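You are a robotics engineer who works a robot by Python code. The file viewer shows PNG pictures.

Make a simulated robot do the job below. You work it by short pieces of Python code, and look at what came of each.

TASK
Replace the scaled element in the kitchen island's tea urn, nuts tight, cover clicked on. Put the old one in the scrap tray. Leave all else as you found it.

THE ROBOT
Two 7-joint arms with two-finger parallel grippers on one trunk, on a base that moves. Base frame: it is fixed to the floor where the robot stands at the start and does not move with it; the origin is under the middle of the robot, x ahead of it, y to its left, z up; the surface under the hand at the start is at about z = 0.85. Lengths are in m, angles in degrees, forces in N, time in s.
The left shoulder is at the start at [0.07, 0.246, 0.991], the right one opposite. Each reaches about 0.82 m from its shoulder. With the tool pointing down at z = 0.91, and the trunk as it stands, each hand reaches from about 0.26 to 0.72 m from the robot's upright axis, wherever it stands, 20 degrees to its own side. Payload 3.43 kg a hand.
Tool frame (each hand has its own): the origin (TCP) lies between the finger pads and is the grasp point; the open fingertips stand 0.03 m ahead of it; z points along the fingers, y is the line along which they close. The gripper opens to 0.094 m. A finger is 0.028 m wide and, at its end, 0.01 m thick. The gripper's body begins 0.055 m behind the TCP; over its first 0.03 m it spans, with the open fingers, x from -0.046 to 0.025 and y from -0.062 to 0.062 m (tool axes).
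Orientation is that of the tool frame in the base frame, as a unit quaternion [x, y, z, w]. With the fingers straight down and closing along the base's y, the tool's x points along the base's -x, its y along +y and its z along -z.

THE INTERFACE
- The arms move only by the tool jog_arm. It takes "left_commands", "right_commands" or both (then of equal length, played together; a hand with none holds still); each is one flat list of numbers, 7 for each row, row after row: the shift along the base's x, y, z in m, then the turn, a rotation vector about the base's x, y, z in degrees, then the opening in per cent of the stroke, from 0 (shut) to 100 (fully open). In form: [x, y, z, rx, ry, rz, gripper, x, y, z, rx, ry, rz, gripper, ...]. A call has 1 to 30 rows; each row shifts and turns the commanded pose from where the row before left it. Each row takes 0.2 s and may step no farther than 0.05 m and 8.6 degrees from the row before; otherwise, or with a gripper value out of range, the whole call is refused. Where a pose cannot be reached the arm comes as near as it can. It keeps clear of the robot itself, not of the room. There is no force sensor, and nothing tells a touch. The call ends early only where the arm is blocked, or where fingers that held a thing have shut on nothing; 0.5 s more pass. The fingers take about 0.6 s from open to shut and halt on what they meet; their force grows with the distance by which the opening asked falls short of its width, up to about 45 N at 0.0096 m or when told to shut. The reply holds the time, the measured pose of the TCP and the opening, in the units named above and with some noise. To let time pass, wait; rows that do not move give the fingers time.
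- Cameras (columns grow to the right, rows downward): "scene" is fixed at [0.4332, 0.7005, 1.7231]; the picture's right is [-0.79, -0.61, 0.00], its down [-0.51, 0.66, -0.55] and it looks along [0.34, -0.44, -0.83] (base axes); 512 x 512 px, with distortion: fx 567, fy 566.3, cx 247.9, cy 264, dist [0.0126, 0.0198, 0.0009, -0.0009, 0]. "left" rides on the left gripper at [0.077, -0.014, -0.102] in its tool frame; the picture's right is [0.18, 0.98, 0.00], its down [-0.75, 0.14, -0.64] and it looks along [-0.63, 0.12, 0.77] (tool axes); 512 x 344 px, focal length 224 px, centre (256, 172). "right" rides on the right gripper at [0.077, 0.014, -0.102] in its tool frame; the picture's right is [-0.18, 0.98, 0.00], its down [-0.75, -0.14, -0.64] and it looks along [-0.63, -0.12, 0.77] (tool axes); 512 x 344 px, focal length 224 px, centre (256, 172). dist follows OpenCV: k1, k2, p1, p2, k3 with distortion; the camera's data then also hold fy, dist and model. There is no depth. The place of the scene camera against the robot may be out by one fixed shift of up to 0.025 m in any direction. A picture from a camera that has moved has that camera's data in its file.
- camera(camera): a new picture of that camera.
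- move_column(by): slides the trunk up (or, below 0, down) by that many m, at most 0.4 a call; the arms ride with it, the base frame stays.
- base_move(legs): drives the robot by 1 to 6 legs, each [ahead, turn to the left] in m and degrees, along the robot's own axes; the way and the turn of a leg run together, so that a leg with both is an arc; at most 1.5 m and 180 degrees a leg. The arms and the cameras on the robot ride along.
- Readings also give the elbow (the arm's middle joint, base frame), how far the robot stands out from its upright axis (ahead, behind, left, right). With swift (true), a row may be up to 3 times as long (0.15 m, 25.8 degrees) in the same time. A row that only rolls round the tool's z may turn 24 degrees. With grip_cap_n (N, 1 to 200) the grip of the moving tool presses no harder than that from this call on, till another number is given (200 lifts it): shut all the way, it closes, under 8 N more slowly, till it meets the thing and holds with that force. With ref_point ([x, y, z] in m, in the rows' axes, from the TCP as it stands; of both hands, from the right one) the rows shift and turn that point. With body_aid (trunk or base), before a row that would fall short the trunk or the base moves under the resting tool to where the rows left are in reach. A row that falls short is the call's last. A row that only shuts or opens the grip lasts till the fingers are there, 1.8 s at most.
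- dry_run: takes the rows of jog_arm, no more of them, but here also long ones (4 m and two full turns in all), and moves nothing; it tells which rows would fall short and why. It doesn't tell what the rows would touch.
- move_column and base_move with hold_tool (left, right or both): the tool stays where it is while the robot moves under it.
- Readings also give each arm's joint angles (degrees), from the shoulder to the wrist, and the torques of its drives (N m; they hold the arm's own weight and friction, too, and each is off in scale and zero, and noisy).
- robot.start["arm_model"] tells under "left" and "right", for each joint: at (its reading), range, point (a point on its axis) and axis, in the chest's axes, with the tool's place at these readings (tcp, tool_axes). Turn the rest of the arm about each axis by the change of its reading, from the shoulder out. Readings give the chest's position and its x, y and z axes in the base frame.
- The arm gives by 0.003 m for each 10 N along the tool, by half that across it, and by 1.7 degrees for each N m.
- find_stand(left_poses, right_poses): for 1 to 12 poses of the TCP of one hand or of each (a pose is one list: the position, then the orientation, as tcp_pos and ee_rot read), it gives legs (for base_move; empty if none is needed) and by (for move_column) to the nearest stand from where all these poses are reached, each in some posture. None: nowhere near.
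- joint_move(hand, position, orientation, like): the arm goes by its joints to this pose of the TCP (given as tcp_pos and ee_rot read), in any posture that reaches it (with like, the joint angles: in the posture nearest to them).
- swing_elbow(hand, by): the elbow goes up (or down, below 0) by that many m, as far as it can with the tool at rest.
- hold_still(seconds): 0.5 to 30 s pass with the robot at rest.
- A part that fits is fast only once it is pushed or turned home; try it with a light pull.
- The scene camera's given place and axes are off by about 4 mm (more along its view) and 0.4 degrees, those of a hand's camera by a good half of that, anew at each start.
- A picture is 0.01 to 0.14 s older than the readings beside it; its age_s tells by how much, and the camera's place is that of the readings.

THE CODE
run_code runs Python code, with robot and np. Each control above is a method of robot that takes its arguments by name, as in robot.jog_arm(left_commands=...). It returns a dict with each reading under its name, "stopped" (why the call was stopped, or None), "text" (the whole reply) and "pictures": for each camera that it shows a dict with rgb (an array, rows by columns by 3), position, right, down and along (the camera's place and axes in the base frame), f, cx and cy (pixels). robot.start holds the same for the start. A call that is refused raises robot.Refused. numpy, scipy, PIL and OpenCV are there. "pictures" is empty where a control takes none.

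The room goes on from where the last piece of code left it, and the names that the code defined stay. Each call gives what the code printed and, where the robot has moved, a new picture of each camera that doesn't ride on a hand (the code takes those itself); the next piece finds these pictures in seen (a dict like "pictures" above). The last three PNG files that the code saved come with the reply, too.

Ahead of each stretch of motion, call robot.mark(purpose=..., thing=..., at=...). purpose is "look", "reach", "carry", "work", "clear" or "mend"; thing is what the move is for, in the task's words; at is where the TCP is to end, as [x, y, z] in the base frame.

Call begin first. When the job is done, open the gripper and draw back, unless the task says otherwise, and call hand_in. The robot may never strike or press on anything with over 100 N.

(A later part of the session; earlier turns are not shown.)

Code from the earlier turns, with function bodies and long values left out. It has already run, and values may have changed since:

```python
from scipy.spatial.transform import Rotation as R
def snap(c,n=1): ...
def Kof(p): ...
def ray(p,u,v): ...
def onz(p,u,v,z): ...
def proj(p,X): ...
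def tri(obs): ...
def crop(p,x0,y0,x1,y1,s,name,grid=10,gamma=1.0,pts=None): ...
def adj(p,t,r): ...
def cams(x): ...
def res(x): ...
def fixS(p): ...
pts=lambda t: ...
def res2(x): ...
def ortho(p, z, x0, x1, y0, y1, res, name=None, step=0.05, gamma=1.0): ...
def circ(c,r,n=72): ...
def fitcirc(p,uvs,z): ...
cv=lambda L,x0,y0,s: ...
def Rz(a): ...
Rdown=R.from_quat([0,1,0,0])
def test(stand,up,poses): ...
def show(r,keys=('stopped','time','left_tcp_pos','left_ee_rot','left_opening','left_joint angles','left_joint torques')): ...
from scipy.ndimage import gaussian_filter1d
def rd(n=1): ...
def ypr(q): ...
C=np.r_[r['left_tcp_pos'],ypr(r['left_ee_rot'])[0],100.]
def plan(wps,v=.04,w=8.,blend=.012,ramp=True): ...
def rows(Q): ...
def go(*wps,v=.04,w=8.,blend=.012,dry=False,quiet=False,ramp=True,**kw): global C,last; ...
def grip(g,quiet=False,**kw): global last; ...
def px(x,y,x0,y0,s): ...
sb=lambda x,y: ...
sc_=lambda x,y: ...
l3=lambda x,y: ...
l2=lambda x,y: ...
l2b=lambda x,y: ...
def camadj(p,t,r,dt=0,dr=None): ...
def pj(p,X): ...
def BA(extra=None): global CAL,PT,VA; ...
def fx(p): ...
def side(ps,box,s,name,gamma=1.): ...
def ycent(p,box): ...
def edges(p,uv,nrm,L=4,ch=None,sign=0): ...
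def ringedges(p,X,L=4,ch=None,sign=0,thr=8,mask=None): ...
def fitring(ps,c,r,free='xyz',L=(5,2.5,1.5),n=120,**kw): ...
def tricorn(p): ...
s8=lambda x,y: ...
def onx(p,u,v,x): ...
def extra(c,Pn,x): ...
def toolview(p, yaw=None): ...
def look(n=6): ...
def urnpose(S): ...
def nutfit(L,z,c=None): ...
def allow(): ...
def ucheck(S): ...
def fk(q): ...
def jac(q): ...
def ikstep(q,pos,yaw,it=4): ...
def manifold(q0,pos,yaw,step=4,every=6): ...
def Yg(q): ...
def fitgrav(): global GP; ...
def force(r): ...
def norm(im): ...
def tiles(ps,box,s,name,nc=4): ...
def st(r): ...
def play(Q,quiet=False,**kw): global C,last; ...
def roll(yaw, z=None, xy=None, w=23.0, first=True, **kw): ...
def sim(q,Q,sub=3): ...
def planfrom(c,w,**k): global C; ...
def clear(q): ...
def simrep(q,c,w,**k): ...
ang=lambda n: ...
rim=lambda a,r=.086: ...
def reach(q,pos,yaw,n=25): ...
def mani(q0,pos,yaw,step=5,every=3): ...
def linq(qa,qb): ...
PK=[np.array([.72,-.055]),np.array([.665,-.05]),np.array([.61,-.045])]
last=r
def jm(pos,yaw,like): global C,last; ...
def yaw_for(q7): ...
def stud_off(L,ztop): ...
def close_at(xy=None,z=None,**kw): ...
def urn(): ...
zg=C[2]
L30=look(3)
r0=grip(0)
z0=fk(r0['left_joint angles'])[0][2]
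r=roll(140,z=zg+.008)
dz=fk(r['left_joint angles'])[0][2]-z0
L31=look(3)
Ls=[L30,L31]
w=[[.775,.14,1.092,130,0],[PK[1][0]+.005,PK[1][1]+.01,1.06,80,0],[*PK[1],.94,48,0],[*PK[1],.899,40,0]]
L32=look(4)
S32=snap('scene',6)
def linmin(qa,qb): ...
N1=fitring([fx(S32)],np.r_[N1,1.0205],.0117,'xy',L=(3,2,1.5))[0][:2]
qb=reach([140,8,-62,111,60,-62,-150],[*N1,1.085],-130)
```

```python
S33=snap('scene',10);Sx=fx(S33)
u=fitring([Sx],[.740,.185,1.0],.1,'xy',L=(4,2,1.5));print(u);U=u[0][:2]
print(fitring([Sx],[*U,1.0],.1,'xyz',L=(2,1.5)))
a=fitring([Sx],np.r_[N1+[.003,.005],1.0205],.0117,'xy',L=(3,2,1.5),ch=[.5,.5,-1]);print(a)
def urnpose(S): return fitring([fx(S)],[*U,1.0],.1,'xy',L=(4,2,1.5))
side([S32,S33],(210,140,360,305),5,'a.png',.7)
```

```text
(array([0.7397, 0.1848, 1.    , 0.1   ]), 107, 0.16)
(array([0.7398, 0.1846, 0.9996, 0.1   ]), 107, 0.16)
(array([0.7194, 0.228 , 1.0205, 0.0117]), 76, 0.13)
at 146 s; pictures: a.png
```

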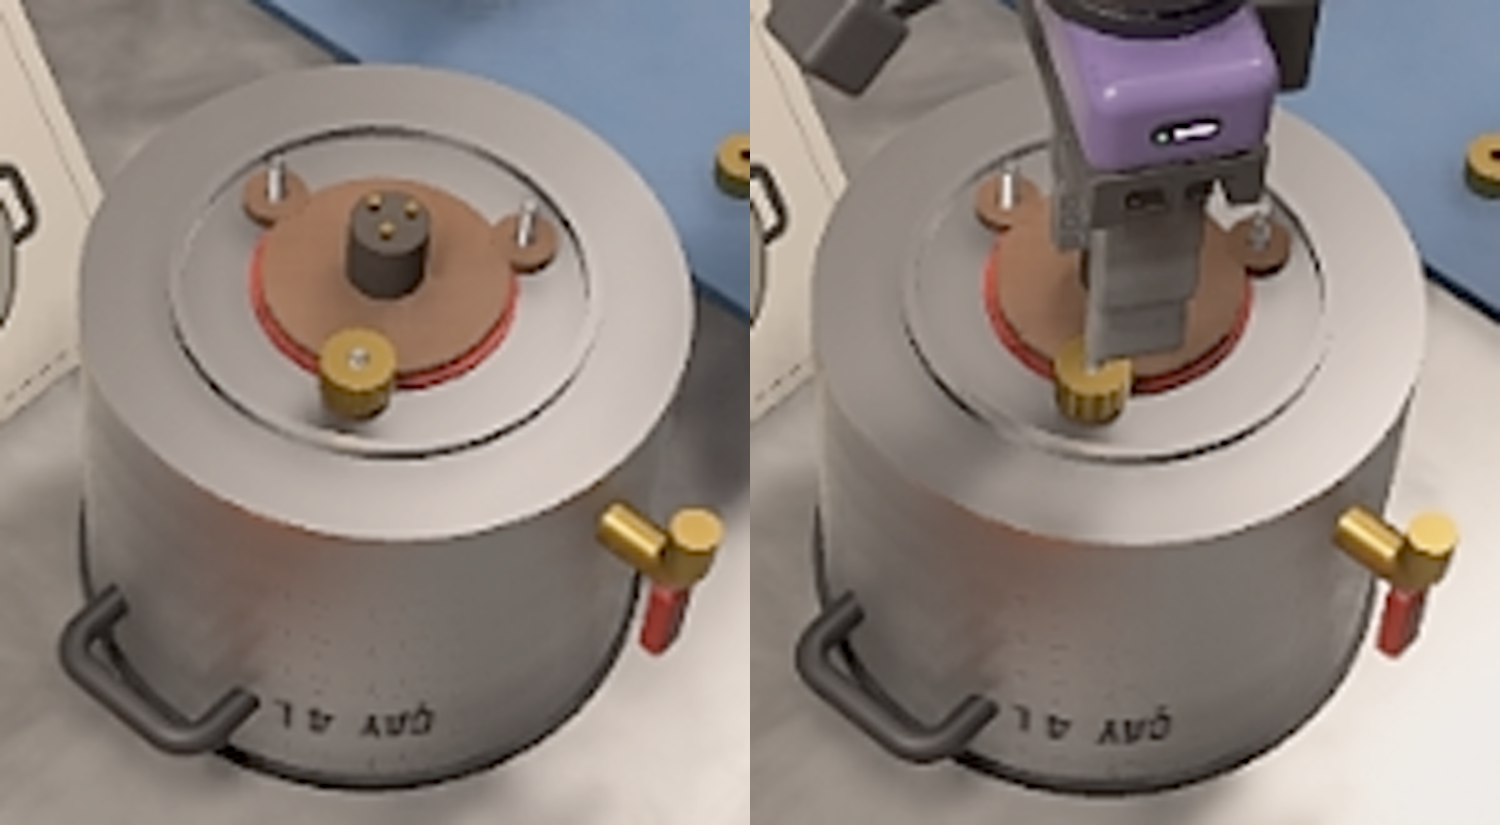

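```python
N1=np.array([.7198,.2281])
robot.mark(purpose='reach',thing='third nut',at=[*N1,1.0395])
go([*N1,1.068,-133,36],[*N1,1.0398,-135,34],v=.02,blend=.005)
L34=look(4);o=stud_off(L34,1.020);print(o)
Ls=[L34]
if np.linalg.norm(o[1])<.0025:
    robot.mark(purpose='work',thing='third nut',at=[*N1,1.047])
    u0=urn();zg=C[2];TOT=0
    for k in range(4):
        r0=grip(0,quiet=k>0);y0=C[3]
        r=roll(yaw_for(167),z=zg+.0009*k+.0007);TOT+=C[3]-y0
        print(TOT);u=urn();Ls.append(look(3))
        if np.linalg.norm(u-u0)>.0015:break
        if k<3:
            grip(34,quiet=True);roll(yaw_for(-168),z=zg+.0009*(k+1))
tiles(Ls,(215,95,291,170),6,'a.png',3)
```

```text
t 147.1  cmd [   0.7198    0.2281    1.0398 -135.       34.    ] dpos [ 0.7 -0.9 -0.6] dfk [-0.  -0.3  0.7] dyaw -0.1 tilt [0.2 0.2] open 0.0337 
    q [142.4, 11.4, -59.7, 110.6, 52.2, -54.3, -166.4] t7 -0.05 F [ 0.4  0.4  0.6 -0.1  0.1 -0. ] [40.0, -340.0]
(array([0.0001, 0.0005]), array([-0.0004,  0.0005]), (117, 0.31), np.float64(0.01183134076447734))
   urn [0.7398 0.1847] (106, 0.2)
t 147.7  cmd [   0.7198    0.2281    1.0398 -135.        0.    ] dpos [0.  0.4 0. ] dfk [-0.3  0.2  1.1] dyaw -0.1 tilt [0.3 0.1] open 0.022 
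    q [142.3, 11.3, -59.8, 110.6, 52.2, -54.4, -166.3] t7 -0.09 F [ 2.  -1.1  1.8 -0.2 -0.1 -0. ] [40.0, -340.0]
t 151.5  cmd [  0.7198   0.2281   1.0405 208.       0.    ] dpos [-1.2  0.1  0.7] dfk [-1.1  1.   1.5] dyaw -0.3 tilt [ 0.1 -0.1] open 0.0219 
    q [121.2, 1.6, -71.0, 110.7, 85.2, -74.2, 166.8] t7 0.06 F [ 0.4 -0.2  3.4  0.1 -0.1  0.1] [360.0, 0.0]
343.0
   urn [0.7397 0.1848] (106, 0.17)
t 155.9  cmd [   0.7198    0.2281    1.0407 -141.       34.    ] dpos [-0.9  0.2  0. ] dfk [-0.3  0.4  1.3] dyaw 0.0 tilt [ 0.1 -0. ] open 0.032 
    q [145.4, 13.0, -58.7, 110.6, 47.0, -52.6, -169.6] t7 -0.08 F [ 0.1  0.2  0.4  0.1 -0.  -0.1] [30.0, -350.0]
t 160.3  cmd [  0.7198   0.2281   1.0414 208.       0.    ] dpos [-0.9 -0.8 -0.7] dfk [-1.   0.6  0.9] dyaw 0.0 tilt [-0.1  0. ] open 0.0222 
    q [121.8, 1.6, -70.7, 110.9, 84.6, -73.4, 167.0] t7 0.01 F [-0.2  2.3  4.9  0.1 -0.   0. ] [360.0, 0.0]
692.0
   urn [0.7398 0.1847] (107, 0.17)
t 165.0  cmd [   0.7198    0.2281    1.0416 -147.       34.    ] dpos [-1.2 -0.1  0.3] dfk [-1.4  1.4  1.5] dyaw -0.1 tilt [-0.   0.3] open 0.0322 
    q [150.8, 15.9, -56.9, 111.0, 37.0, -49.3, -170.3] t7 -0.04 F [ 0.2 -0.3  1.5  0.1  0.1 -0. ] [30.0, -360.0]
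t 169.8  cmd [  0.7198   0.2281   1.0423 208.       0.    ] dpos [-0.5 -0.3 -0.3] dfk [-0.1  1.   2. ] dyaw -0.1 tilt [-0.  -0.1] open 0.0225 
    q [122.3, 1.9, -70.7, 110.5, 83.9, -73.6, 167.3] t7 0.02 F [-0.6  2.5  0.  -0.1  0.2  0. ] [360.0, 0.0]
1047.0
   urn [0.7398 0.1847] (105, 0.17)
t 174.4  cmd [   0.7198    0.2281    1.0425 -151.       34.    ] dpos [ 0.1  1.  -0.1] dfk [-0.9  1.2  1.4] dyaw -0.2 tilt [ 0.  -0.4] open 0.0316 
    q [153.6, 17.8, -56.1, 110.7, 32.1, -48.8, -171.1] t7 -0.09 F [ 0.1 -0.3  1.   0.2 -0.  -0.1] [20.0, -360.0]
t 179.0  cmd [  0.7198   0.2281   1.0432 208.       0.    ] dpos [ 0.8 -1.  -0.1] dfk [-1.1  0.6  1. ] dyaw 0.1 tilt [ 0. -0.] open 0.0225 
    q [122.3, 1.7, -70.7, 110.8, 84.0, -73.5, 167.3] t7 0.02 F [-1.7  0.6  1.6  0.2  0.2  0. ] [360.0, 0.0]
1406.0
   urn [0.7397 0.1848] (107, 0.16)
at 179 s; pictures: scene, a.png
```

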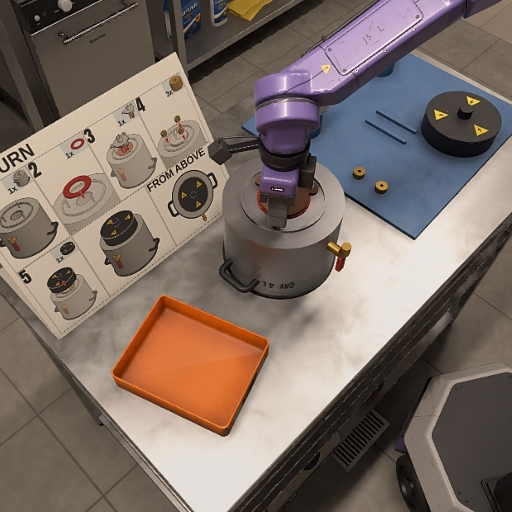

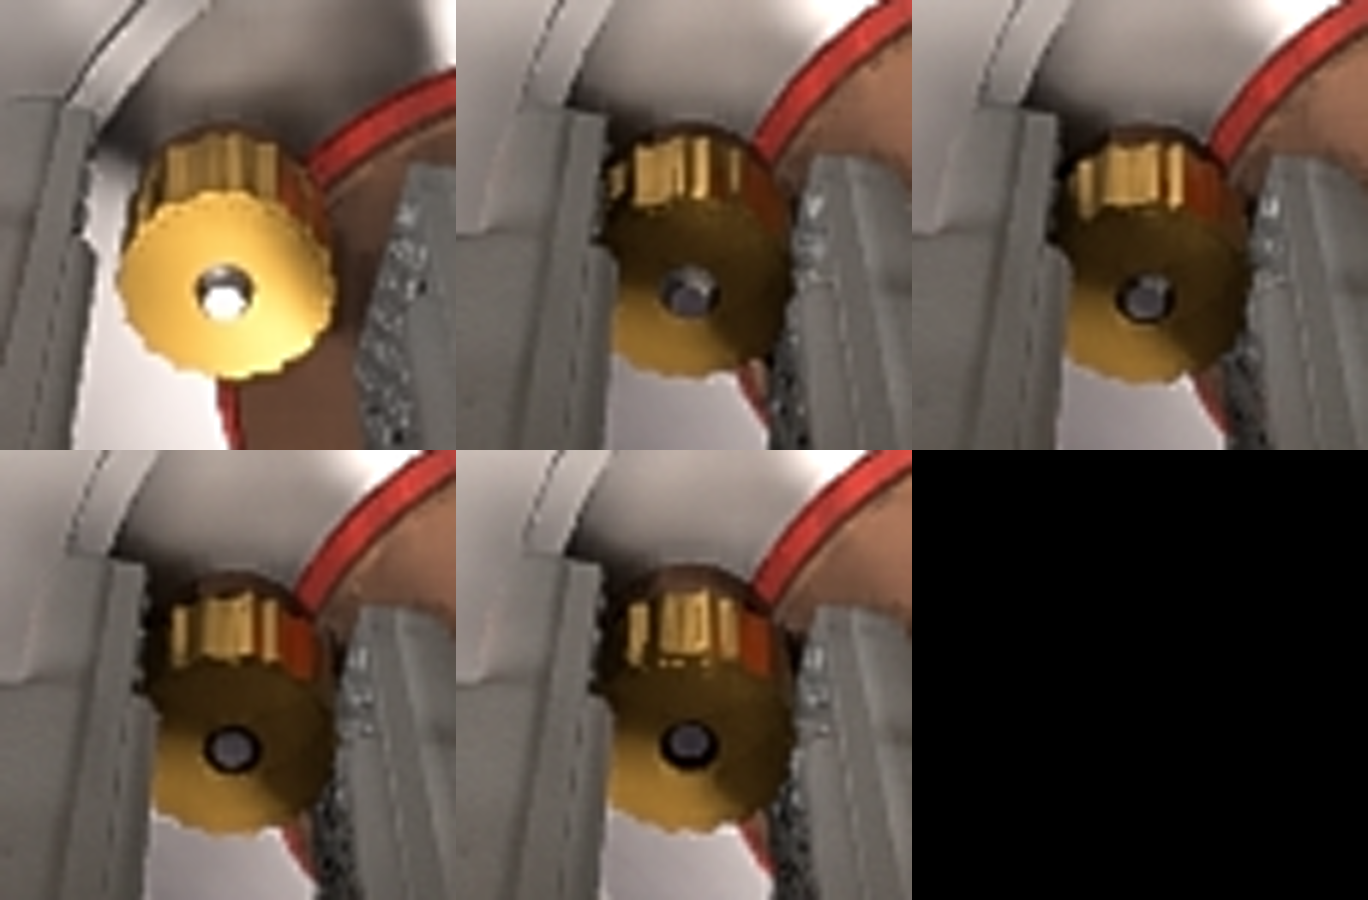

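```python
grip(34,quiet=True);roll(0,z=zg+.0036)
L35=look(3);print(stud_off(L35,1.0235))
r0=grip(0);z0=fk(r0['left_joint angles'])[0][2]
r=roll(150,z=zg+.0076);dz=fk(r['left_joint angles'])[0][2]-z0;print('rise',dz);urn()
L36=look(3);Ls=[L35,L36]
if dz>.0027 and force(r)[2]<3.5:
    robot.mark(purpose='carry',thing='third nut',at=[*PK[2],.89])
    go([*C[:2],1.072,C[3],0],v=.009);Ls.append(look(4));urn()
tiles(Ls,(205,75,301,170),5,'a.png',3)
```

```text
t 182.3  cmd [ 0.7198  0.2281  1.0434  0.     34.    ] dpos [-1.  -0.9 -0.3] dfk [-1.9  1.1  0.7] dyaw -0.2 tilt [ 0.  -0.1] open 0.0318 
    q [132.6, 5.9, -65.2, 110.9, 69.3, -63.4, -38.2] t7 -0.05 F [-0.6 -0.6  0.9  0.1 -0.2 -0. ] [170.0, -210.0]
(array([ 0.0012, -0.0001]), array([0.0016, 0.0004]), (24, 0.15), np.float64(0.011805604476820046))
t 183.5  cmd [0.7198 0.2281 1.0434 0.     0.    ] dpos [-1.1 -0.8 -0.2] dfk [-1.5  0.9  1. ] dyaw -0.2 tilt [ 0.  -0.1] open 0.0224 
    q [132.6, 5.9, -65.2, 110.8, 69.3, -63.5, -38.1] t7 -0.09 F [ 2.5  1.3  2.3 -0.1  0.  -0.1] [170.0, -210.0]
t 186.1  cmd [  0.7198   0.2281   1.0474 150.       0.    ] dpos [ 1.9 -0.3 -0.5] dfk [1.1 0.6 2. ] dyaw -0.1 tilt [ 0.4 -0. ] open 0.0224 
    q [124.4, 2.2, -70.1, 110.2, 80.9, -72.4, 110.3] t7 -0.05 F [ 0.1  1.4 -0.5 -0.1 -0.1 -0. ] [320.0, -60.0]
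rise 0.005011662962230323
   urn [0.7398 0.1848] (100, 0.16)
t 187.5  cmd [  0.7198   0.2281   1.072  150.       0.    ] dpos [-0.2  0.2  0.2] dfk [0.5 0.8 2.5] dyaw -0.1 tilt [ 0.4 -0. ] open 0.0224 
    q [126.1, 0.5, -72.7, 110.1, 79.8, -75.9, 112.6] t7 0.05 F [-0.1 -0.3  2.7  0.   0.1  0.1] [320.0, -60.0]
   urn [0.7397 0.1848] (106, 0.15)
at 187 s; pictures: scene, a.png
```

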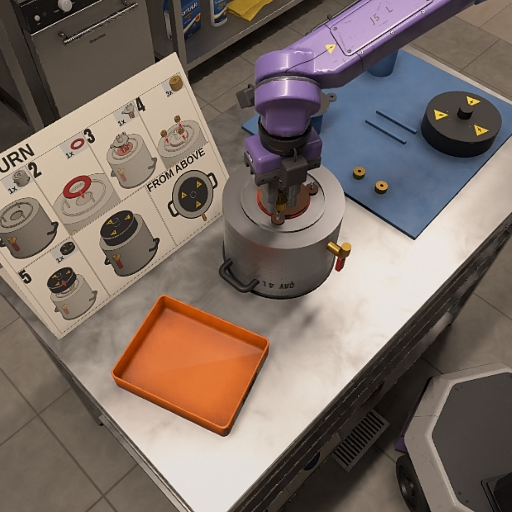

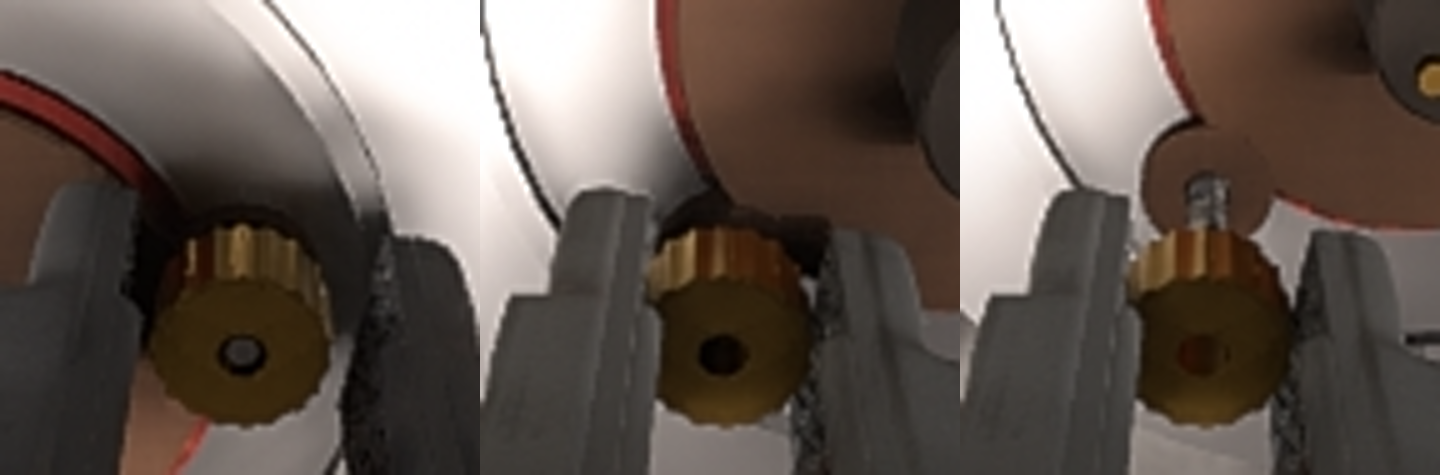

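```python
PK[2]=np.array([.69,-.115])
w=[[.712,.19,1.095,140,0],[.69,-.09,1.06,85,0],[*PK[2],.94,48,0],[*PK[2],.899,40,0]]
go(*w,dry=True)
go(*w,blend=.02);print(last['left_elbow'])
go([*PK[2],.8895,40,0],v=.005)
L37=look(4);S37=snap('scene',12)
side([Ls[-1],L37],(200,90,310,180),5,'a.png',.7)
crop(S37,240,155,335,240,11,'b.png',5,.8)
```

```text
every row is in reach
t 191.7  cmd [ 0.69  -0.115  0.899 40.     0.   ] dpos [ 1.  -1.4  1.2] dfk [1.4 0.3 1.6] dyaw 0.2 tilt [ 0.1 -0.1] open 0.0224 
    q [125.8, -1.5, -9.8, 101.3, 28.5, -30.6, 63.8] t7 -0.04 F [ 0.3  0.1 -0.9 -0.1  0.  -0. ] [310.0, -130.0]
[0.5282, -0.06, 1.3755]
t 192.6  cmd [ 0.69   -0.115   0.8895 40.      0.    ] dpos [0.6 0.5 1.2] dfk [-0.2  1.4  2.9] dyaw 0.2 tilt [ 0.1 -0.1] open 0.0224 
    q [124.6, -1.2, -9.6, 101.0, 28.4, -29.6, 63.2] t7 -0.06 F [ 0.4  0.2 -0.6 -0.1  0.1 -0. ] [310.0, -130.0]
at 193 s; pictures: scene, a.png, b.png
```

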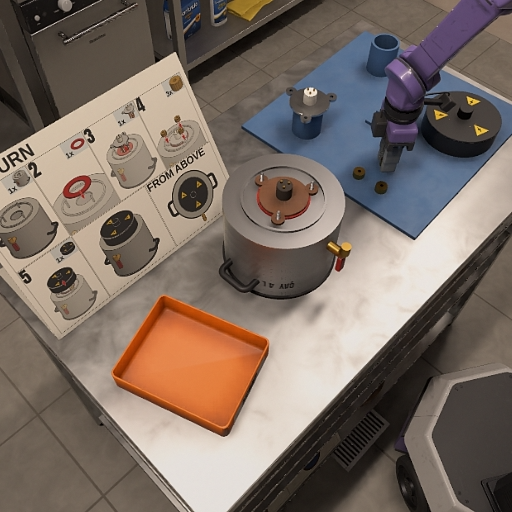

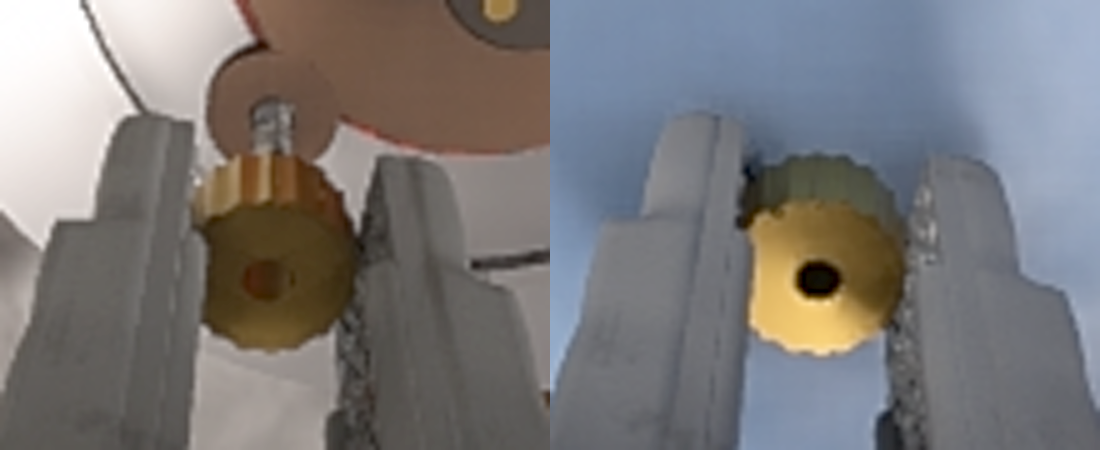

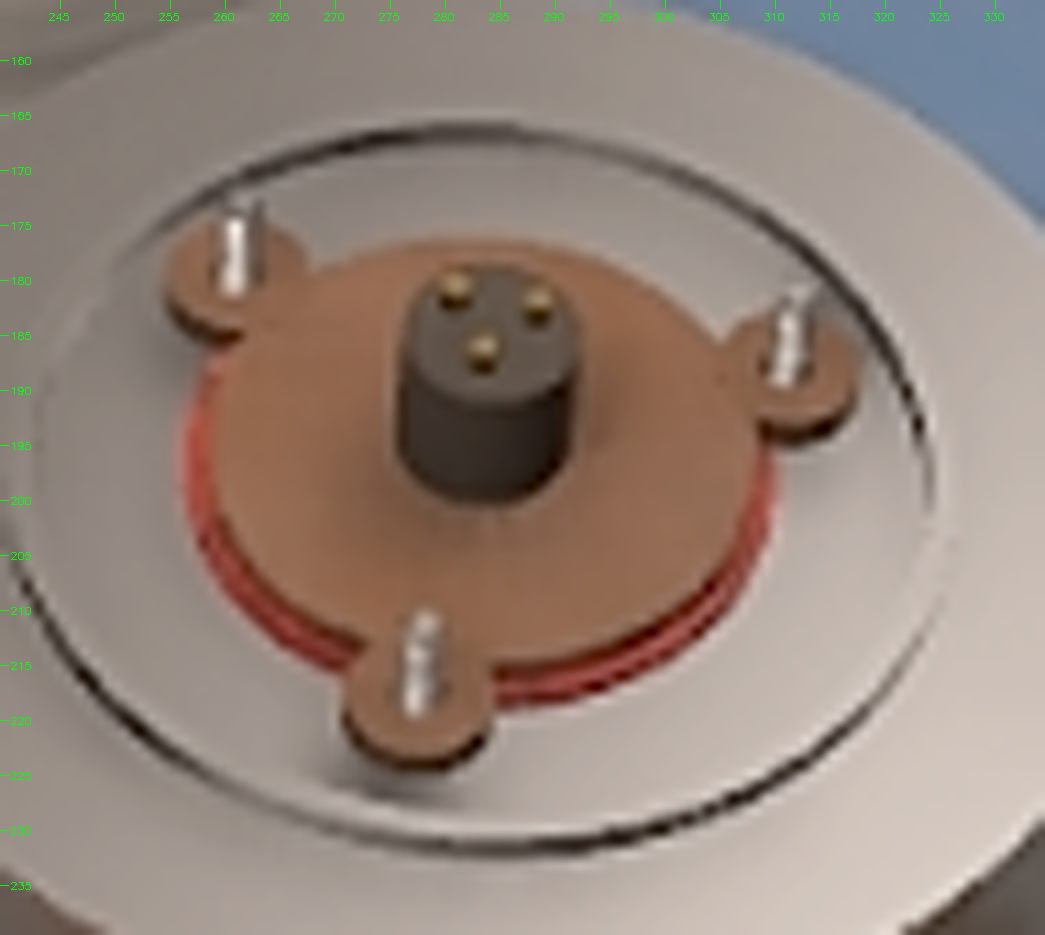

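```python
a=C.copy();a[2]-=.0015;b=a.copy();b[4]=36
play([C,a,a,b]);LP3=look(3)
Sx=fx(S37)
ST=np.array([onz(Sx,*px(*q,240,155,11),1.0225) for q in [(426,626),(797,297),(244,211)]]);print(ST,ST.mean(0),[np.degrees(np.arctan2(*(s_-ST.mean(0))[1::-1])) for s_ in ST])
print(fitring([Sx],[*U,1.0315],.013,'xy',L=(2,1.5)))
for w in ([[*PK[2],.925,38,36],[.70,-.07,1.08,20,40],[.725,.1,1.105,3,45],[*U,1.10,-6,45]],):
    simrep(last['left_joint angles'],C,w)
w=[[*PK[2],.925,38,36],[.695,-.09,1.06,22,40],[.70,-.04,1.11,15,45]]
q_=simrep(last['left_joint angles'],C,w)
for q in mani([140,8,-60,105,58,-62,-30],[*U,1.11],-6)[:6]: print(q.round(0),linq(q_,q))
```

```text
t 193.6  cmd [ 0.69  -0.115  0.888 40.    36.   ] dpos [-0.8 -0.7  3.6] dfk [-0.   1.2  3.3] dyaw -0.2 tilt [0.  0.1] open 0.0336 
    q [124.4, -1.4, -9.6, 100.9, 28.2, -29.4, 63.1] t7 0.03 F [ 1.2 -0.6 -5.  -0.1  0.4  0.1] [310.0, -130.0]
[[0.7199 0.2273 1.0225]
 [0.7129 0.1446 1.0225]
 [0.7868 0.1806 1.0225]] [0.7398 0.1842 1.0225] [np.float64(114.84344893841087), np.float64(-124.25445163586313), np.float64(-4.372713345621148)]
(array([0.7399, 0.184 , 1.0315, 0.013 ]), 119, 0.09)
end [173.  25. -44. 107.  -1. -60.  11.] elbow [0.46 0.18 1.48] clear 0.211 margin [ -3.  21. 103.  30. 136. 104. 109.]
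end [161.   3. -18. 112.  19. -58.  49.] elbow [0.44 0.05 1.5 ] clear 0.210 margin [  9.  21. 129.  32. 136. 106. 109.]
[  74.   -3. -112.  107.  164. -153.   -2.] dev 0.11 minz 1.028 tilt 31
[  78.   -5. -110.  107.  154. -145.   -9.] dev 0.11 minz 1.030 tilt 29
[  82.   -6. -107.  107.  144. -137.  -15.] dev 0.10 minz 1.033 tilt 27
[  87.   -7. -103.  107.  135. -129.  -20.] dev 0.10 minz 1.036 tilt 25
[  93.   -9.  -99.  107.  126. -121.  -25.] dev 0.09 minz 1.041 tilt 23
[  99.   -9.  -94.  107.  116. -113.  -29.] dev 0.08 minz 1.046 tilt 21
at 194 s; pictures: scene
```

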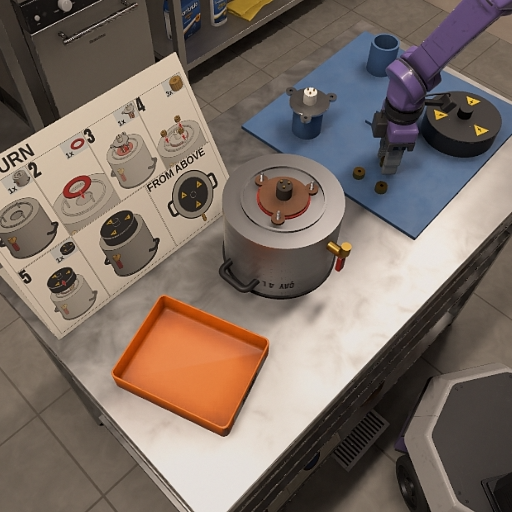

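```python
robot.mark(purpose='reach',thing='old element',at=[*U,1.043])
go(*w)
qb=reach([146,4,-61,107,53,-68,-25],[*U,1.105],-4.6);print(qb.round(0),linq(np.array(last['left_joint angles']),qb))
if linmin(last['left_joint angles'],qb)>1.083:
    jm([*U,1.105],-4.6,qb)
    L38=look(6);p=toolview(L38);print(fitring([p],[*U,1.0315],.013,'xy',L=(4,2,1.5)))
    go([*U,1.07,-4.6,45],[*U,1.0435,-4.6,42],v=.025)
    L39=look(6);p=toolview(L39);print(fitring([p],[*U,1.0315],.013,'xyr',L=(4,2,1.5)));urn()
    crop(p,140,60,370,215,5,'a.png',20,.8,np.r_[pj(p,circ(np.r_[C[:2],1.0315],.013,36)),pj(p,ST)])
    p=toolview(L38);crop(p,140,20,370,175,5,'b.png',20,.8,np.r_[pj(p,circ(np.r_[C[:2],1.0315],.013,36)),pj(p,ST)])
```

```text
t 195.7  cmd [ 0.7  -0.04  1.11 15.   45.  ] dpos [-0.6  0.4  1. ] dfk [-1.4  1.2  2.2] dyaw -0.1 tilt [ 0. -0.] open 0.0415 
    q [161.7, 3.0, -17.9, 112.3, 18.9, -57.7, 49.1] t7 0.02 F [ 0.2 -0.1  0.3  0.   0.2  0.1] [290.0, -110.0]
[145.   2. -60. 107.  53. -67. -24.] dev 0.02 minz 1.090 tilt 4
t 197.7  cmd [ 0.7397  0.1848  1.105  -4.6    45.    ] dpos [ 0.2 -0.7 -0.1] dfk [-0.3  1.5  2. ] dyaw 0.0 tilt [-0.1 -0. ] open 0.0415 
    q [146.9, 3.5, -58.7, 107.4, 50.0, -65.3, -22.1] t7 -0.01 F [-0.9 -0.2  1.5  0.1 -0.1  0. ] None
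(array([0.74  , 0.1845, 1.0315, 0.013 ]), 114, 0.17)
t 199.1  cmd [ 0.7397  0.1848  1.0435 -4.6    42.    ] dpos [ 2.1  0.6 -0.7] dfk [1.1 1.3 1.2] dyaw 0.0 tilt [-0.1  0.1] open 0.0385 
    q [141.4, 8.4, -54.7, 108.3, 51.5, -55.5, -28.1] t7 -0.02 F [ 0.3  0.1  0.3 -0.   0.   0. ] [180.0, -210.0]
(array([0.7387, 0.1847, 1.0315, 0.0123]), 85, 0.22)
   urn [0.7398 0.1847] (105, 0.15)
at 199 s; pictures: scene, a.png, b.png
```

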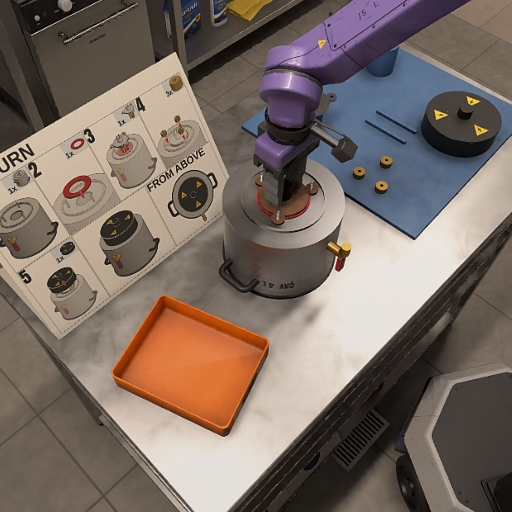

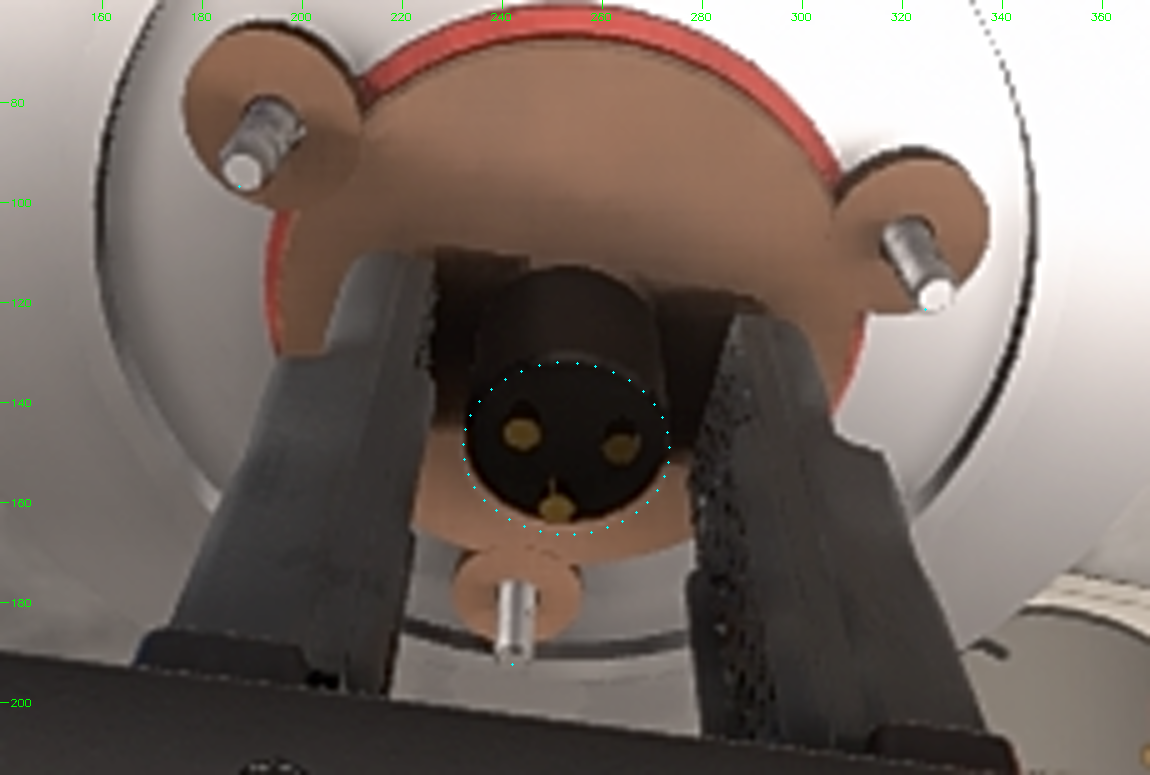

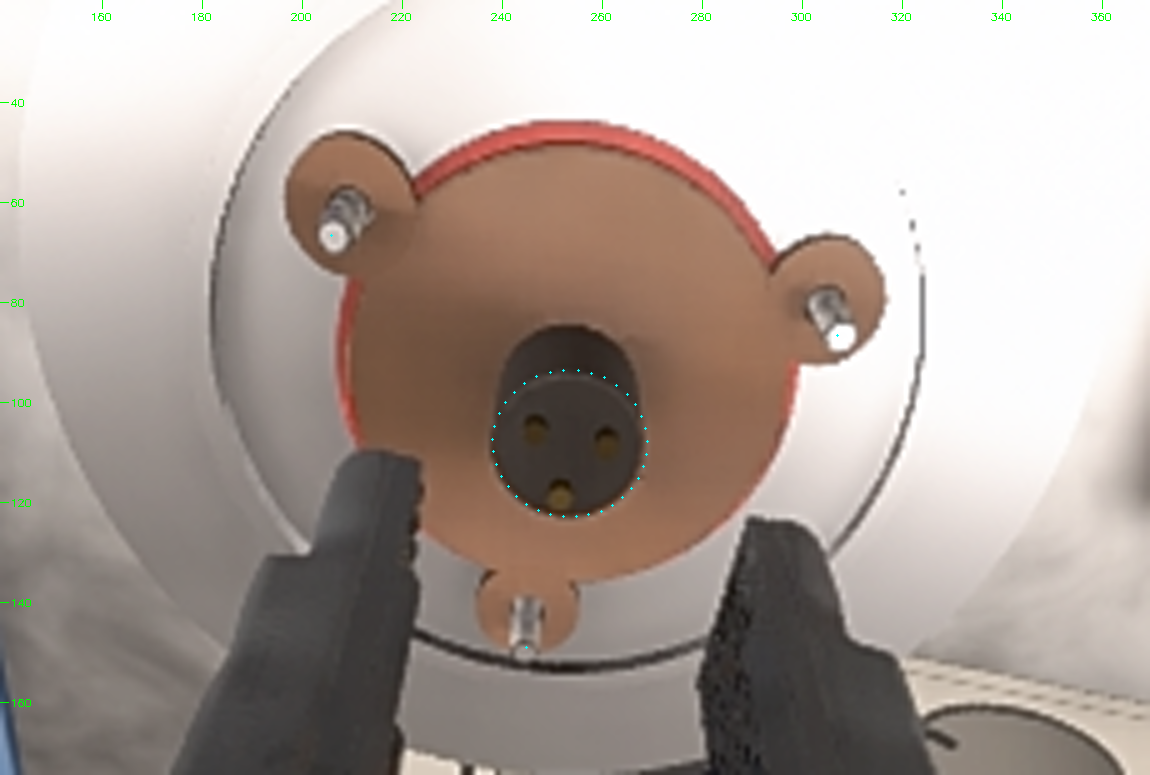

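```python
grip(0);L40=look(6)
robot.mark(purpose='carry',thing='old element',at=[*U,1.16])
r=go([*U,1.0535,-4.6,0],v=.005);L41=look(4);u=urn()
if force(r)[2]<7:
    r=go([*U,1.0705,-4.6,0],v=.008);u=urn()
L42=look(6);S42=snap('scene',6)
side([L40,L41,L42],(160,50,350,205),3,'a.png',.8)
crop(S42,235,130,345,240,9,'b.png',10,.8)
```

```text
t 199.7  cmd [ 0.7397  0.1848  1.0435 -4.6     0.    ] dpos [ 2.6  0.2 -0.9] dfk [1.8 1.3 1.6] dyaw 0.0 tilt [-0.1  0.1] open 0.025 
    q [141.4, 8.4, -54.7, 108.2, 51.5, -55.5, -28.1] t7 -0.01 F [-0.8  0.4  1.5  0.1 -0.1  0. ] [180.0, -210.0]
t 200.9  cmd [ 0.7397  0.1848  1.0535 -4.6     0.    ] dpos [-0.2  0.1  1.8] dfk [-0.6  1.2  3.1] dyaw -0.1 tilt [-0.1 -0. ] open 0.025 
    q [142.8, 7.3, -55.5, 108.7, 51.0, -57.0, -27.2] t7 -0.05 F [-1.7  1.1  4.4  0.  -0.1 -0. ] [180.0, -200.0]
   urn [0.7397 0.1847] (104, 0.14)
t 202.3  cmd [ 0.7397  0.1848  1.0705 -4.6     0.    ] dpos [ 1.3 -0.4 -0.2] dfk [-0.8  0.1  0.9] dyaw 0.0 tilt [-0.   0.1] open 0.025 
    q [144.2, 6.1, -56.3, 108.5, 50.4, -59.4, -25.4] t7 0.0 F [-0.4 -0.9  4.1  0.1 -0.1  0. ] [180.0, -200.0]
   urn [0.7397 0.1848] (106, 0.14)
at 202 s; pictures: scene, a.png, b.png
```

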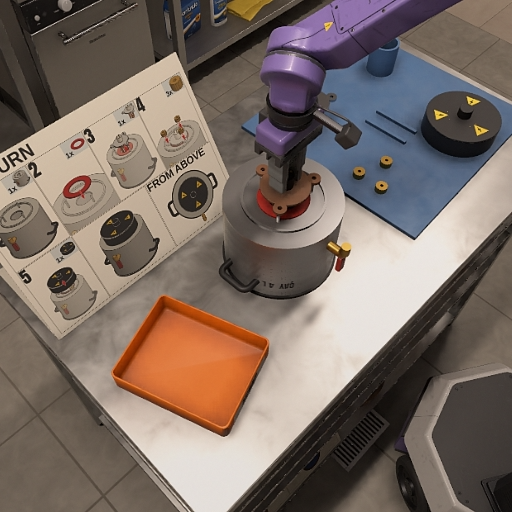

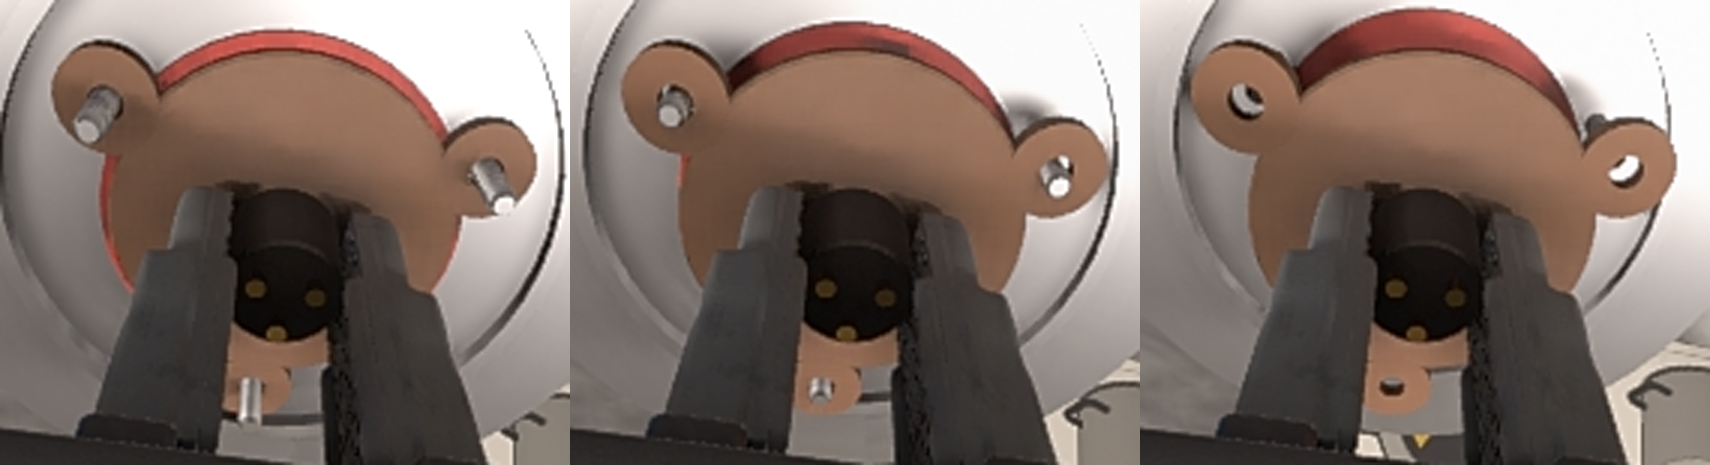

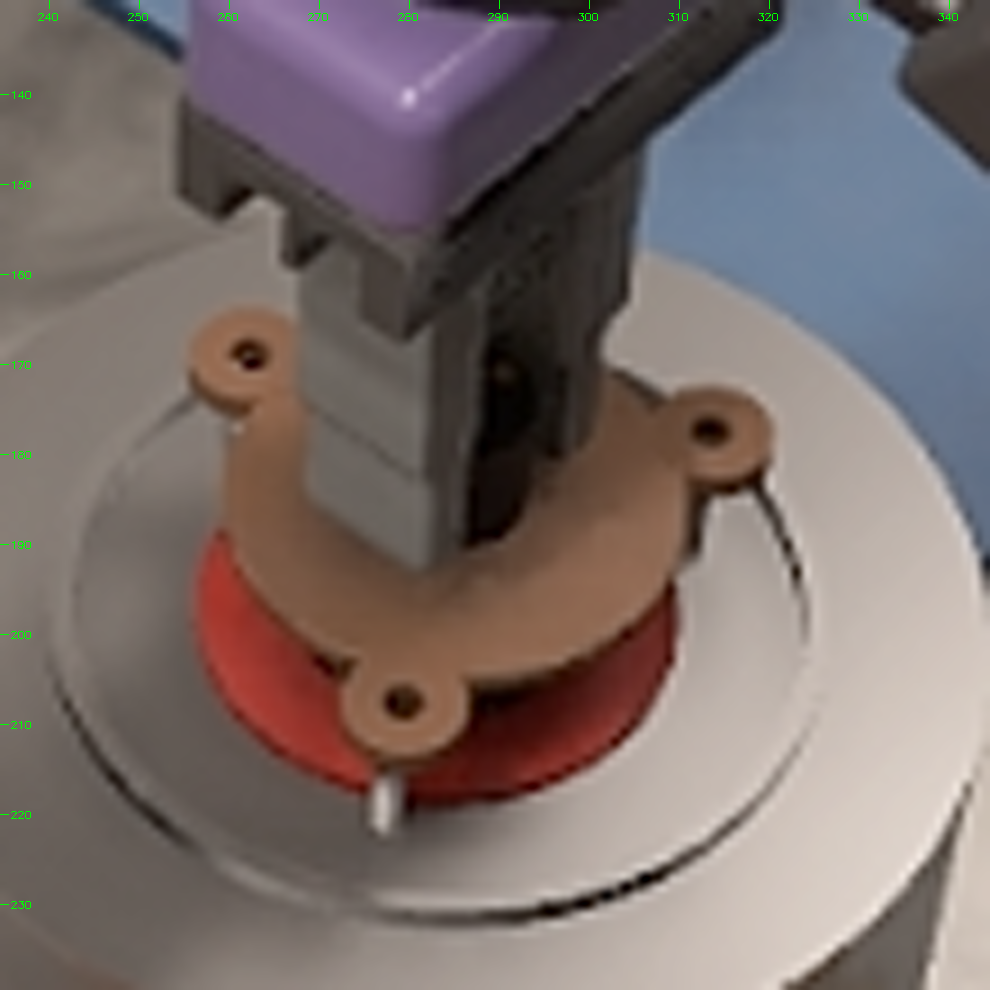

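```python
simrep(last['left_joint angles'],C,[[*U,1.155,-4.6,0]])
r=go([*U,1.155,-4.6,0],v=.016);u=urn()
L43=look(6);S43=snap('scene',10)
crop(L43,140,20,370,215,4,'a.png',20,.8)
crop(S43,235,100,345,240,8,'b.png',10,.8)
Sx=fx(S43)
print([onz(Sx,*px(*q,100,280,5),.853)[:2] for q in [(328,148),(810,358),(105,490)]],[onz(Sx,*px(*q,100,280,5),.885)[:2] for q in [(315,72),(848,298),(628,742),(56,470)]])
```

```text
end [151.   1. -61. 105.  49. -74. -17.] elbow [0.47 0.03 1.48] clear 0.243 margin [ 19.  24.  86.  36. 114.  90. 148.]
t 204.1  cmd [ 0.7397  0.1848  1.155  -4.6     0.    ] dpos [ 0.4 -0.3  0.4] dfk [-0.6  1.   1.3] dyaw -0.1 tilt [-0.   0.1] open 0.025 
    q [150.6, 0.5, -61.1, 104.9, 49.2, -73.6, -17.1] t7 -0.03 F [-0.8 -0.2  4.7 -0.  -0.1  0. ] [170.0, -200.0]
   urn [0.7397 0.1847] (105, 0.14)
[array([0.8209, 0.4052]), array([0.6428, 0.3669]), array([0.7936, 0.5407])] [array([0.8291, 0.3969]), array([0.6375, 0.3548]), array([0.6038, 0.509 ]), array([0.7964, 0.5508])]
at 204 s; pictures: scene, a.png, b.png
```

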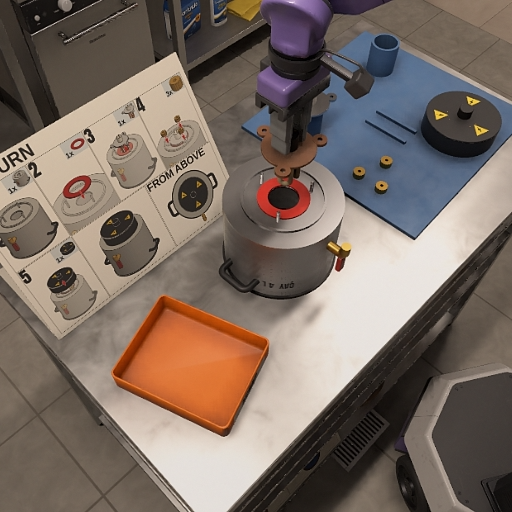

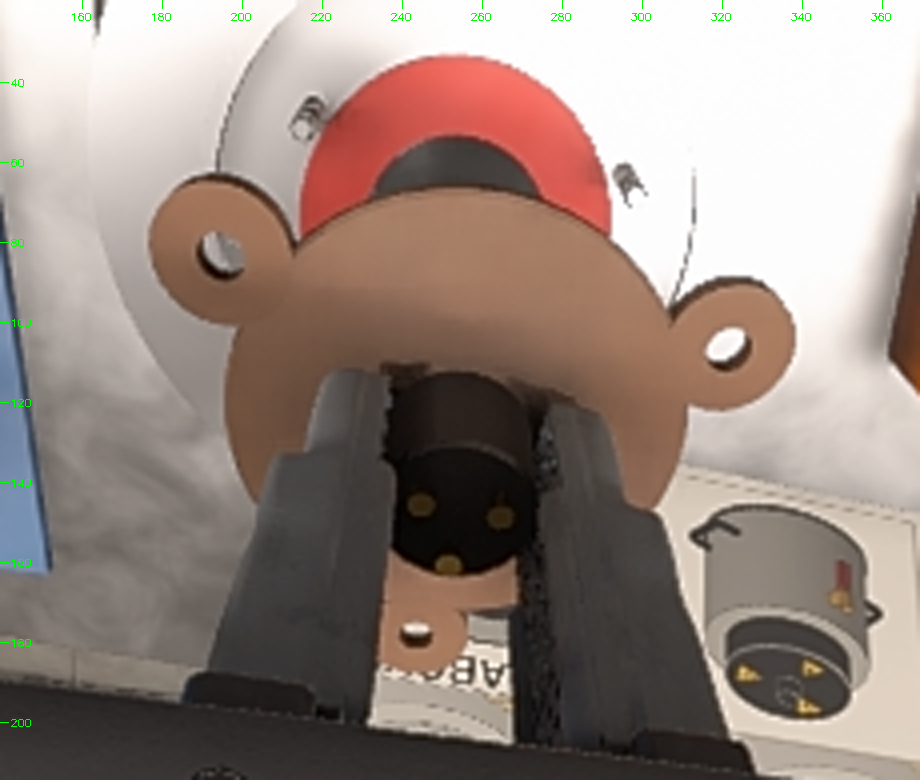

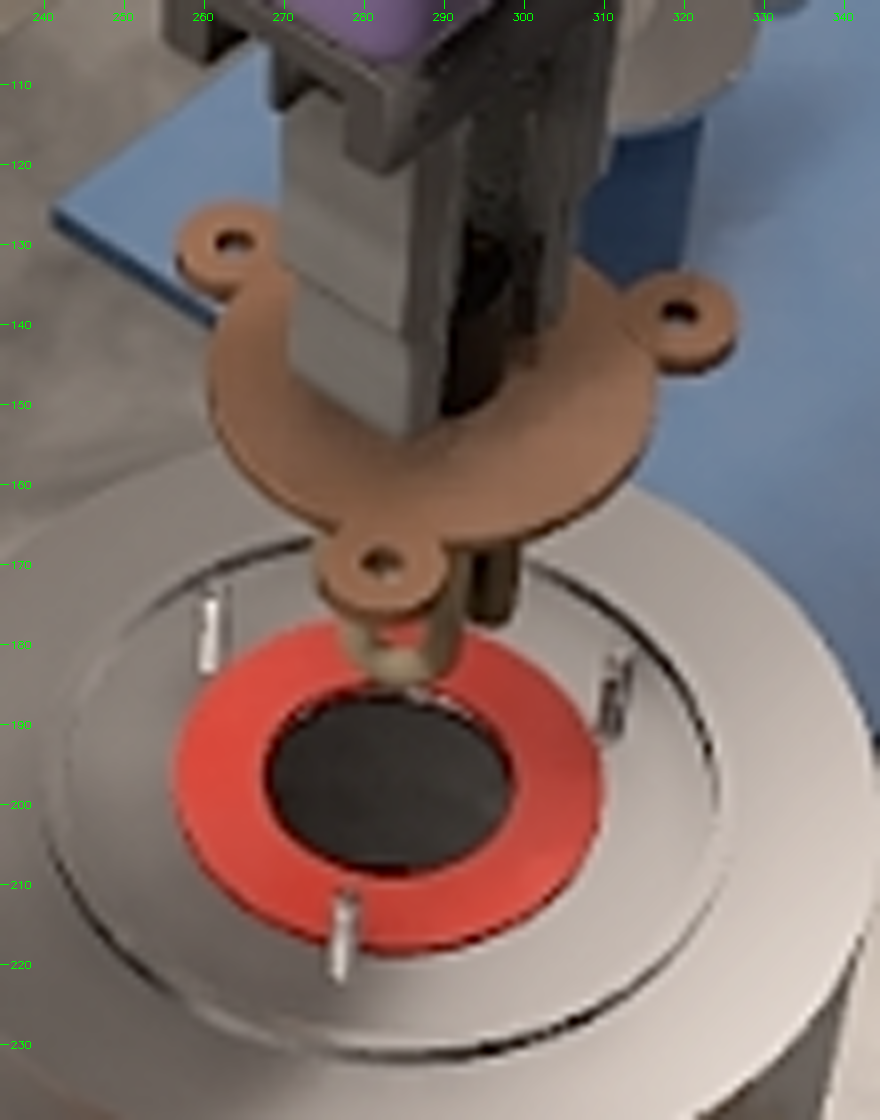

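```python
def zat(p,u,v,xy):
    o,d=ray(p,u,v);t=((np.array(xy)-o[:2])@d[:2])/(d[:2]@d[:2]);return o+t*d
dirv=lambda a:np.array([np.cos(np.radians(a)),np.sin(np.radians(a))])
print('loop1',zat(Sx,*px(400,668,235,100,8),U+.015*dirv(115)),'loop2',zat(Sx,*px(492,608,235,100,8),U+.015*dirv(-124)))
print('flange',fitring([Sx],[*U,1.118],.040,'xyz',L=(3,2)),'gasket',fitring([Sx],[*U,1.003],.042,'xyr',L=(3,2)),fitring([Sx],[*U,1.003],.025,'xyr',L=(3,2)))
def Rot(c): return Rz(c[3])*R.from_euler('y',-c[5],degrees=True)*Rdown
def plan6(c0,wps,v=.04,w=7.8,blend=.015):
    W=np.array([c0]+wps,float);d=np.diff(W,axis=0)
    c=np.maximum(np.maximum(np.linalg.norm(d[:,:3],axis=1)/v,np.hypot(d[:,3],d[:,5])/w),1e-3);s=np.r_[0,np.cumsum(c)];T=s[-1];N=2001;ss=np.linspace(0,T,N)
    D=np.stack([np.interp(ss,s,W[:,k]) for k in range(6)],1)
    if len(W)>2:
        E=np.r_[2*D[0]-D[:0:-1],D,2*D[-1]-D[-2::-1]];D=gaussian_filter1d(E,min(blend/v/T*N,N/5),axis=0)[N-1:2*N-1]
    n=int(np.ceil(T+1));wt=np.ones(n);wt[0]=.55;wt[-1]=.45;t=np.r_[0,np.cumsum(wt)]/wt.sum()*T
    return np.stack([np.interp(t,ss,D[:,k]) for k in range(6)],1)
def rows6(Q):
    return [float(x) for a,b in zip(Q[:-1],Q[1:]) for x in [*(b-a)[:3],*(Rot(b)*Rot(a).inv()).as_rotvec(degrees=True),min(100,max(0,b[4]))]]
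def sim6(q,Q):
    q=np.array(q,float);out=[]
    for a,b in zip(Q[:-1],Q[1:]):
        for t in (1/3,2/3,1):
            c=a+(b-a)*t;Mt=Rot(c).as_matrix()
            for i in range(2):
                p,M,_,_=fk(q);q=q+np.degrees(np.linalg.pinv(jac(q),1e-4)@np.r_[c[:3]+[0,.001,.002]-p,R.from_matrix(Mt@M.T).as_rotvec()])
        out.append(q)
    return np.array(out)
TRAY=np.array([.717,.453]);ax=dirv(12.5)
P_=TRAY-.045*ax
Q=plan6(np.r_[C,0],[[.715,.36,1.14,6,0,18],[*P_,1.03,12.5,0,45],[*P_,.945,12.5,0,58]])
qs=sim6(last['left_joint angles'],Q)
for q in qs[::2]:print(q.round(0),fk(q)[2][3].round(2),round(clear(q),3))
print(qs[-1].round(0),robot.dry_run(left_commands=rows6(Q))['text'])
```

```text
loop1 [0.7315 0.1973 1.0533] loop2 [0.7283 0.1707 1.0491]
flange (array([0.7257, 0.2045, 1.1384, 0.04  ]), 88, 0.27) gasket (array([0.7395, 0.1846, 1.003 , 0.0435]), 118, 0.26) (array([0.7396, 0.1849, 1.003 , 0.0256]), 119, 0.12)
[152.   2. -63. 106.  49. -71. -20.] [0.47 0.04 1.48] 0.31
[156.   8. -71. 108.  48. -61. -31.] [0.47 0.08 1.49] 0.305
[162.  15. -79. 108.  49. -52. -43.] [0.47 0.13 1.49] 0.311
[179.  23. -84. 115.  52. -28. -69.] [0.43 0.21 1.49] 0.287
[ 222.   30. -100.  117.   46.    1. -105.] [0.31 0.34 1.4 ] 0.262
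[ 265.   25. -118.  114.   19.   13. -119.] [0.23 0.38 1.24] 0.181
[ 273.   23. -121.  112.   15.   13. -121.] every row is in reach
at 204 s; pictures: scene
```

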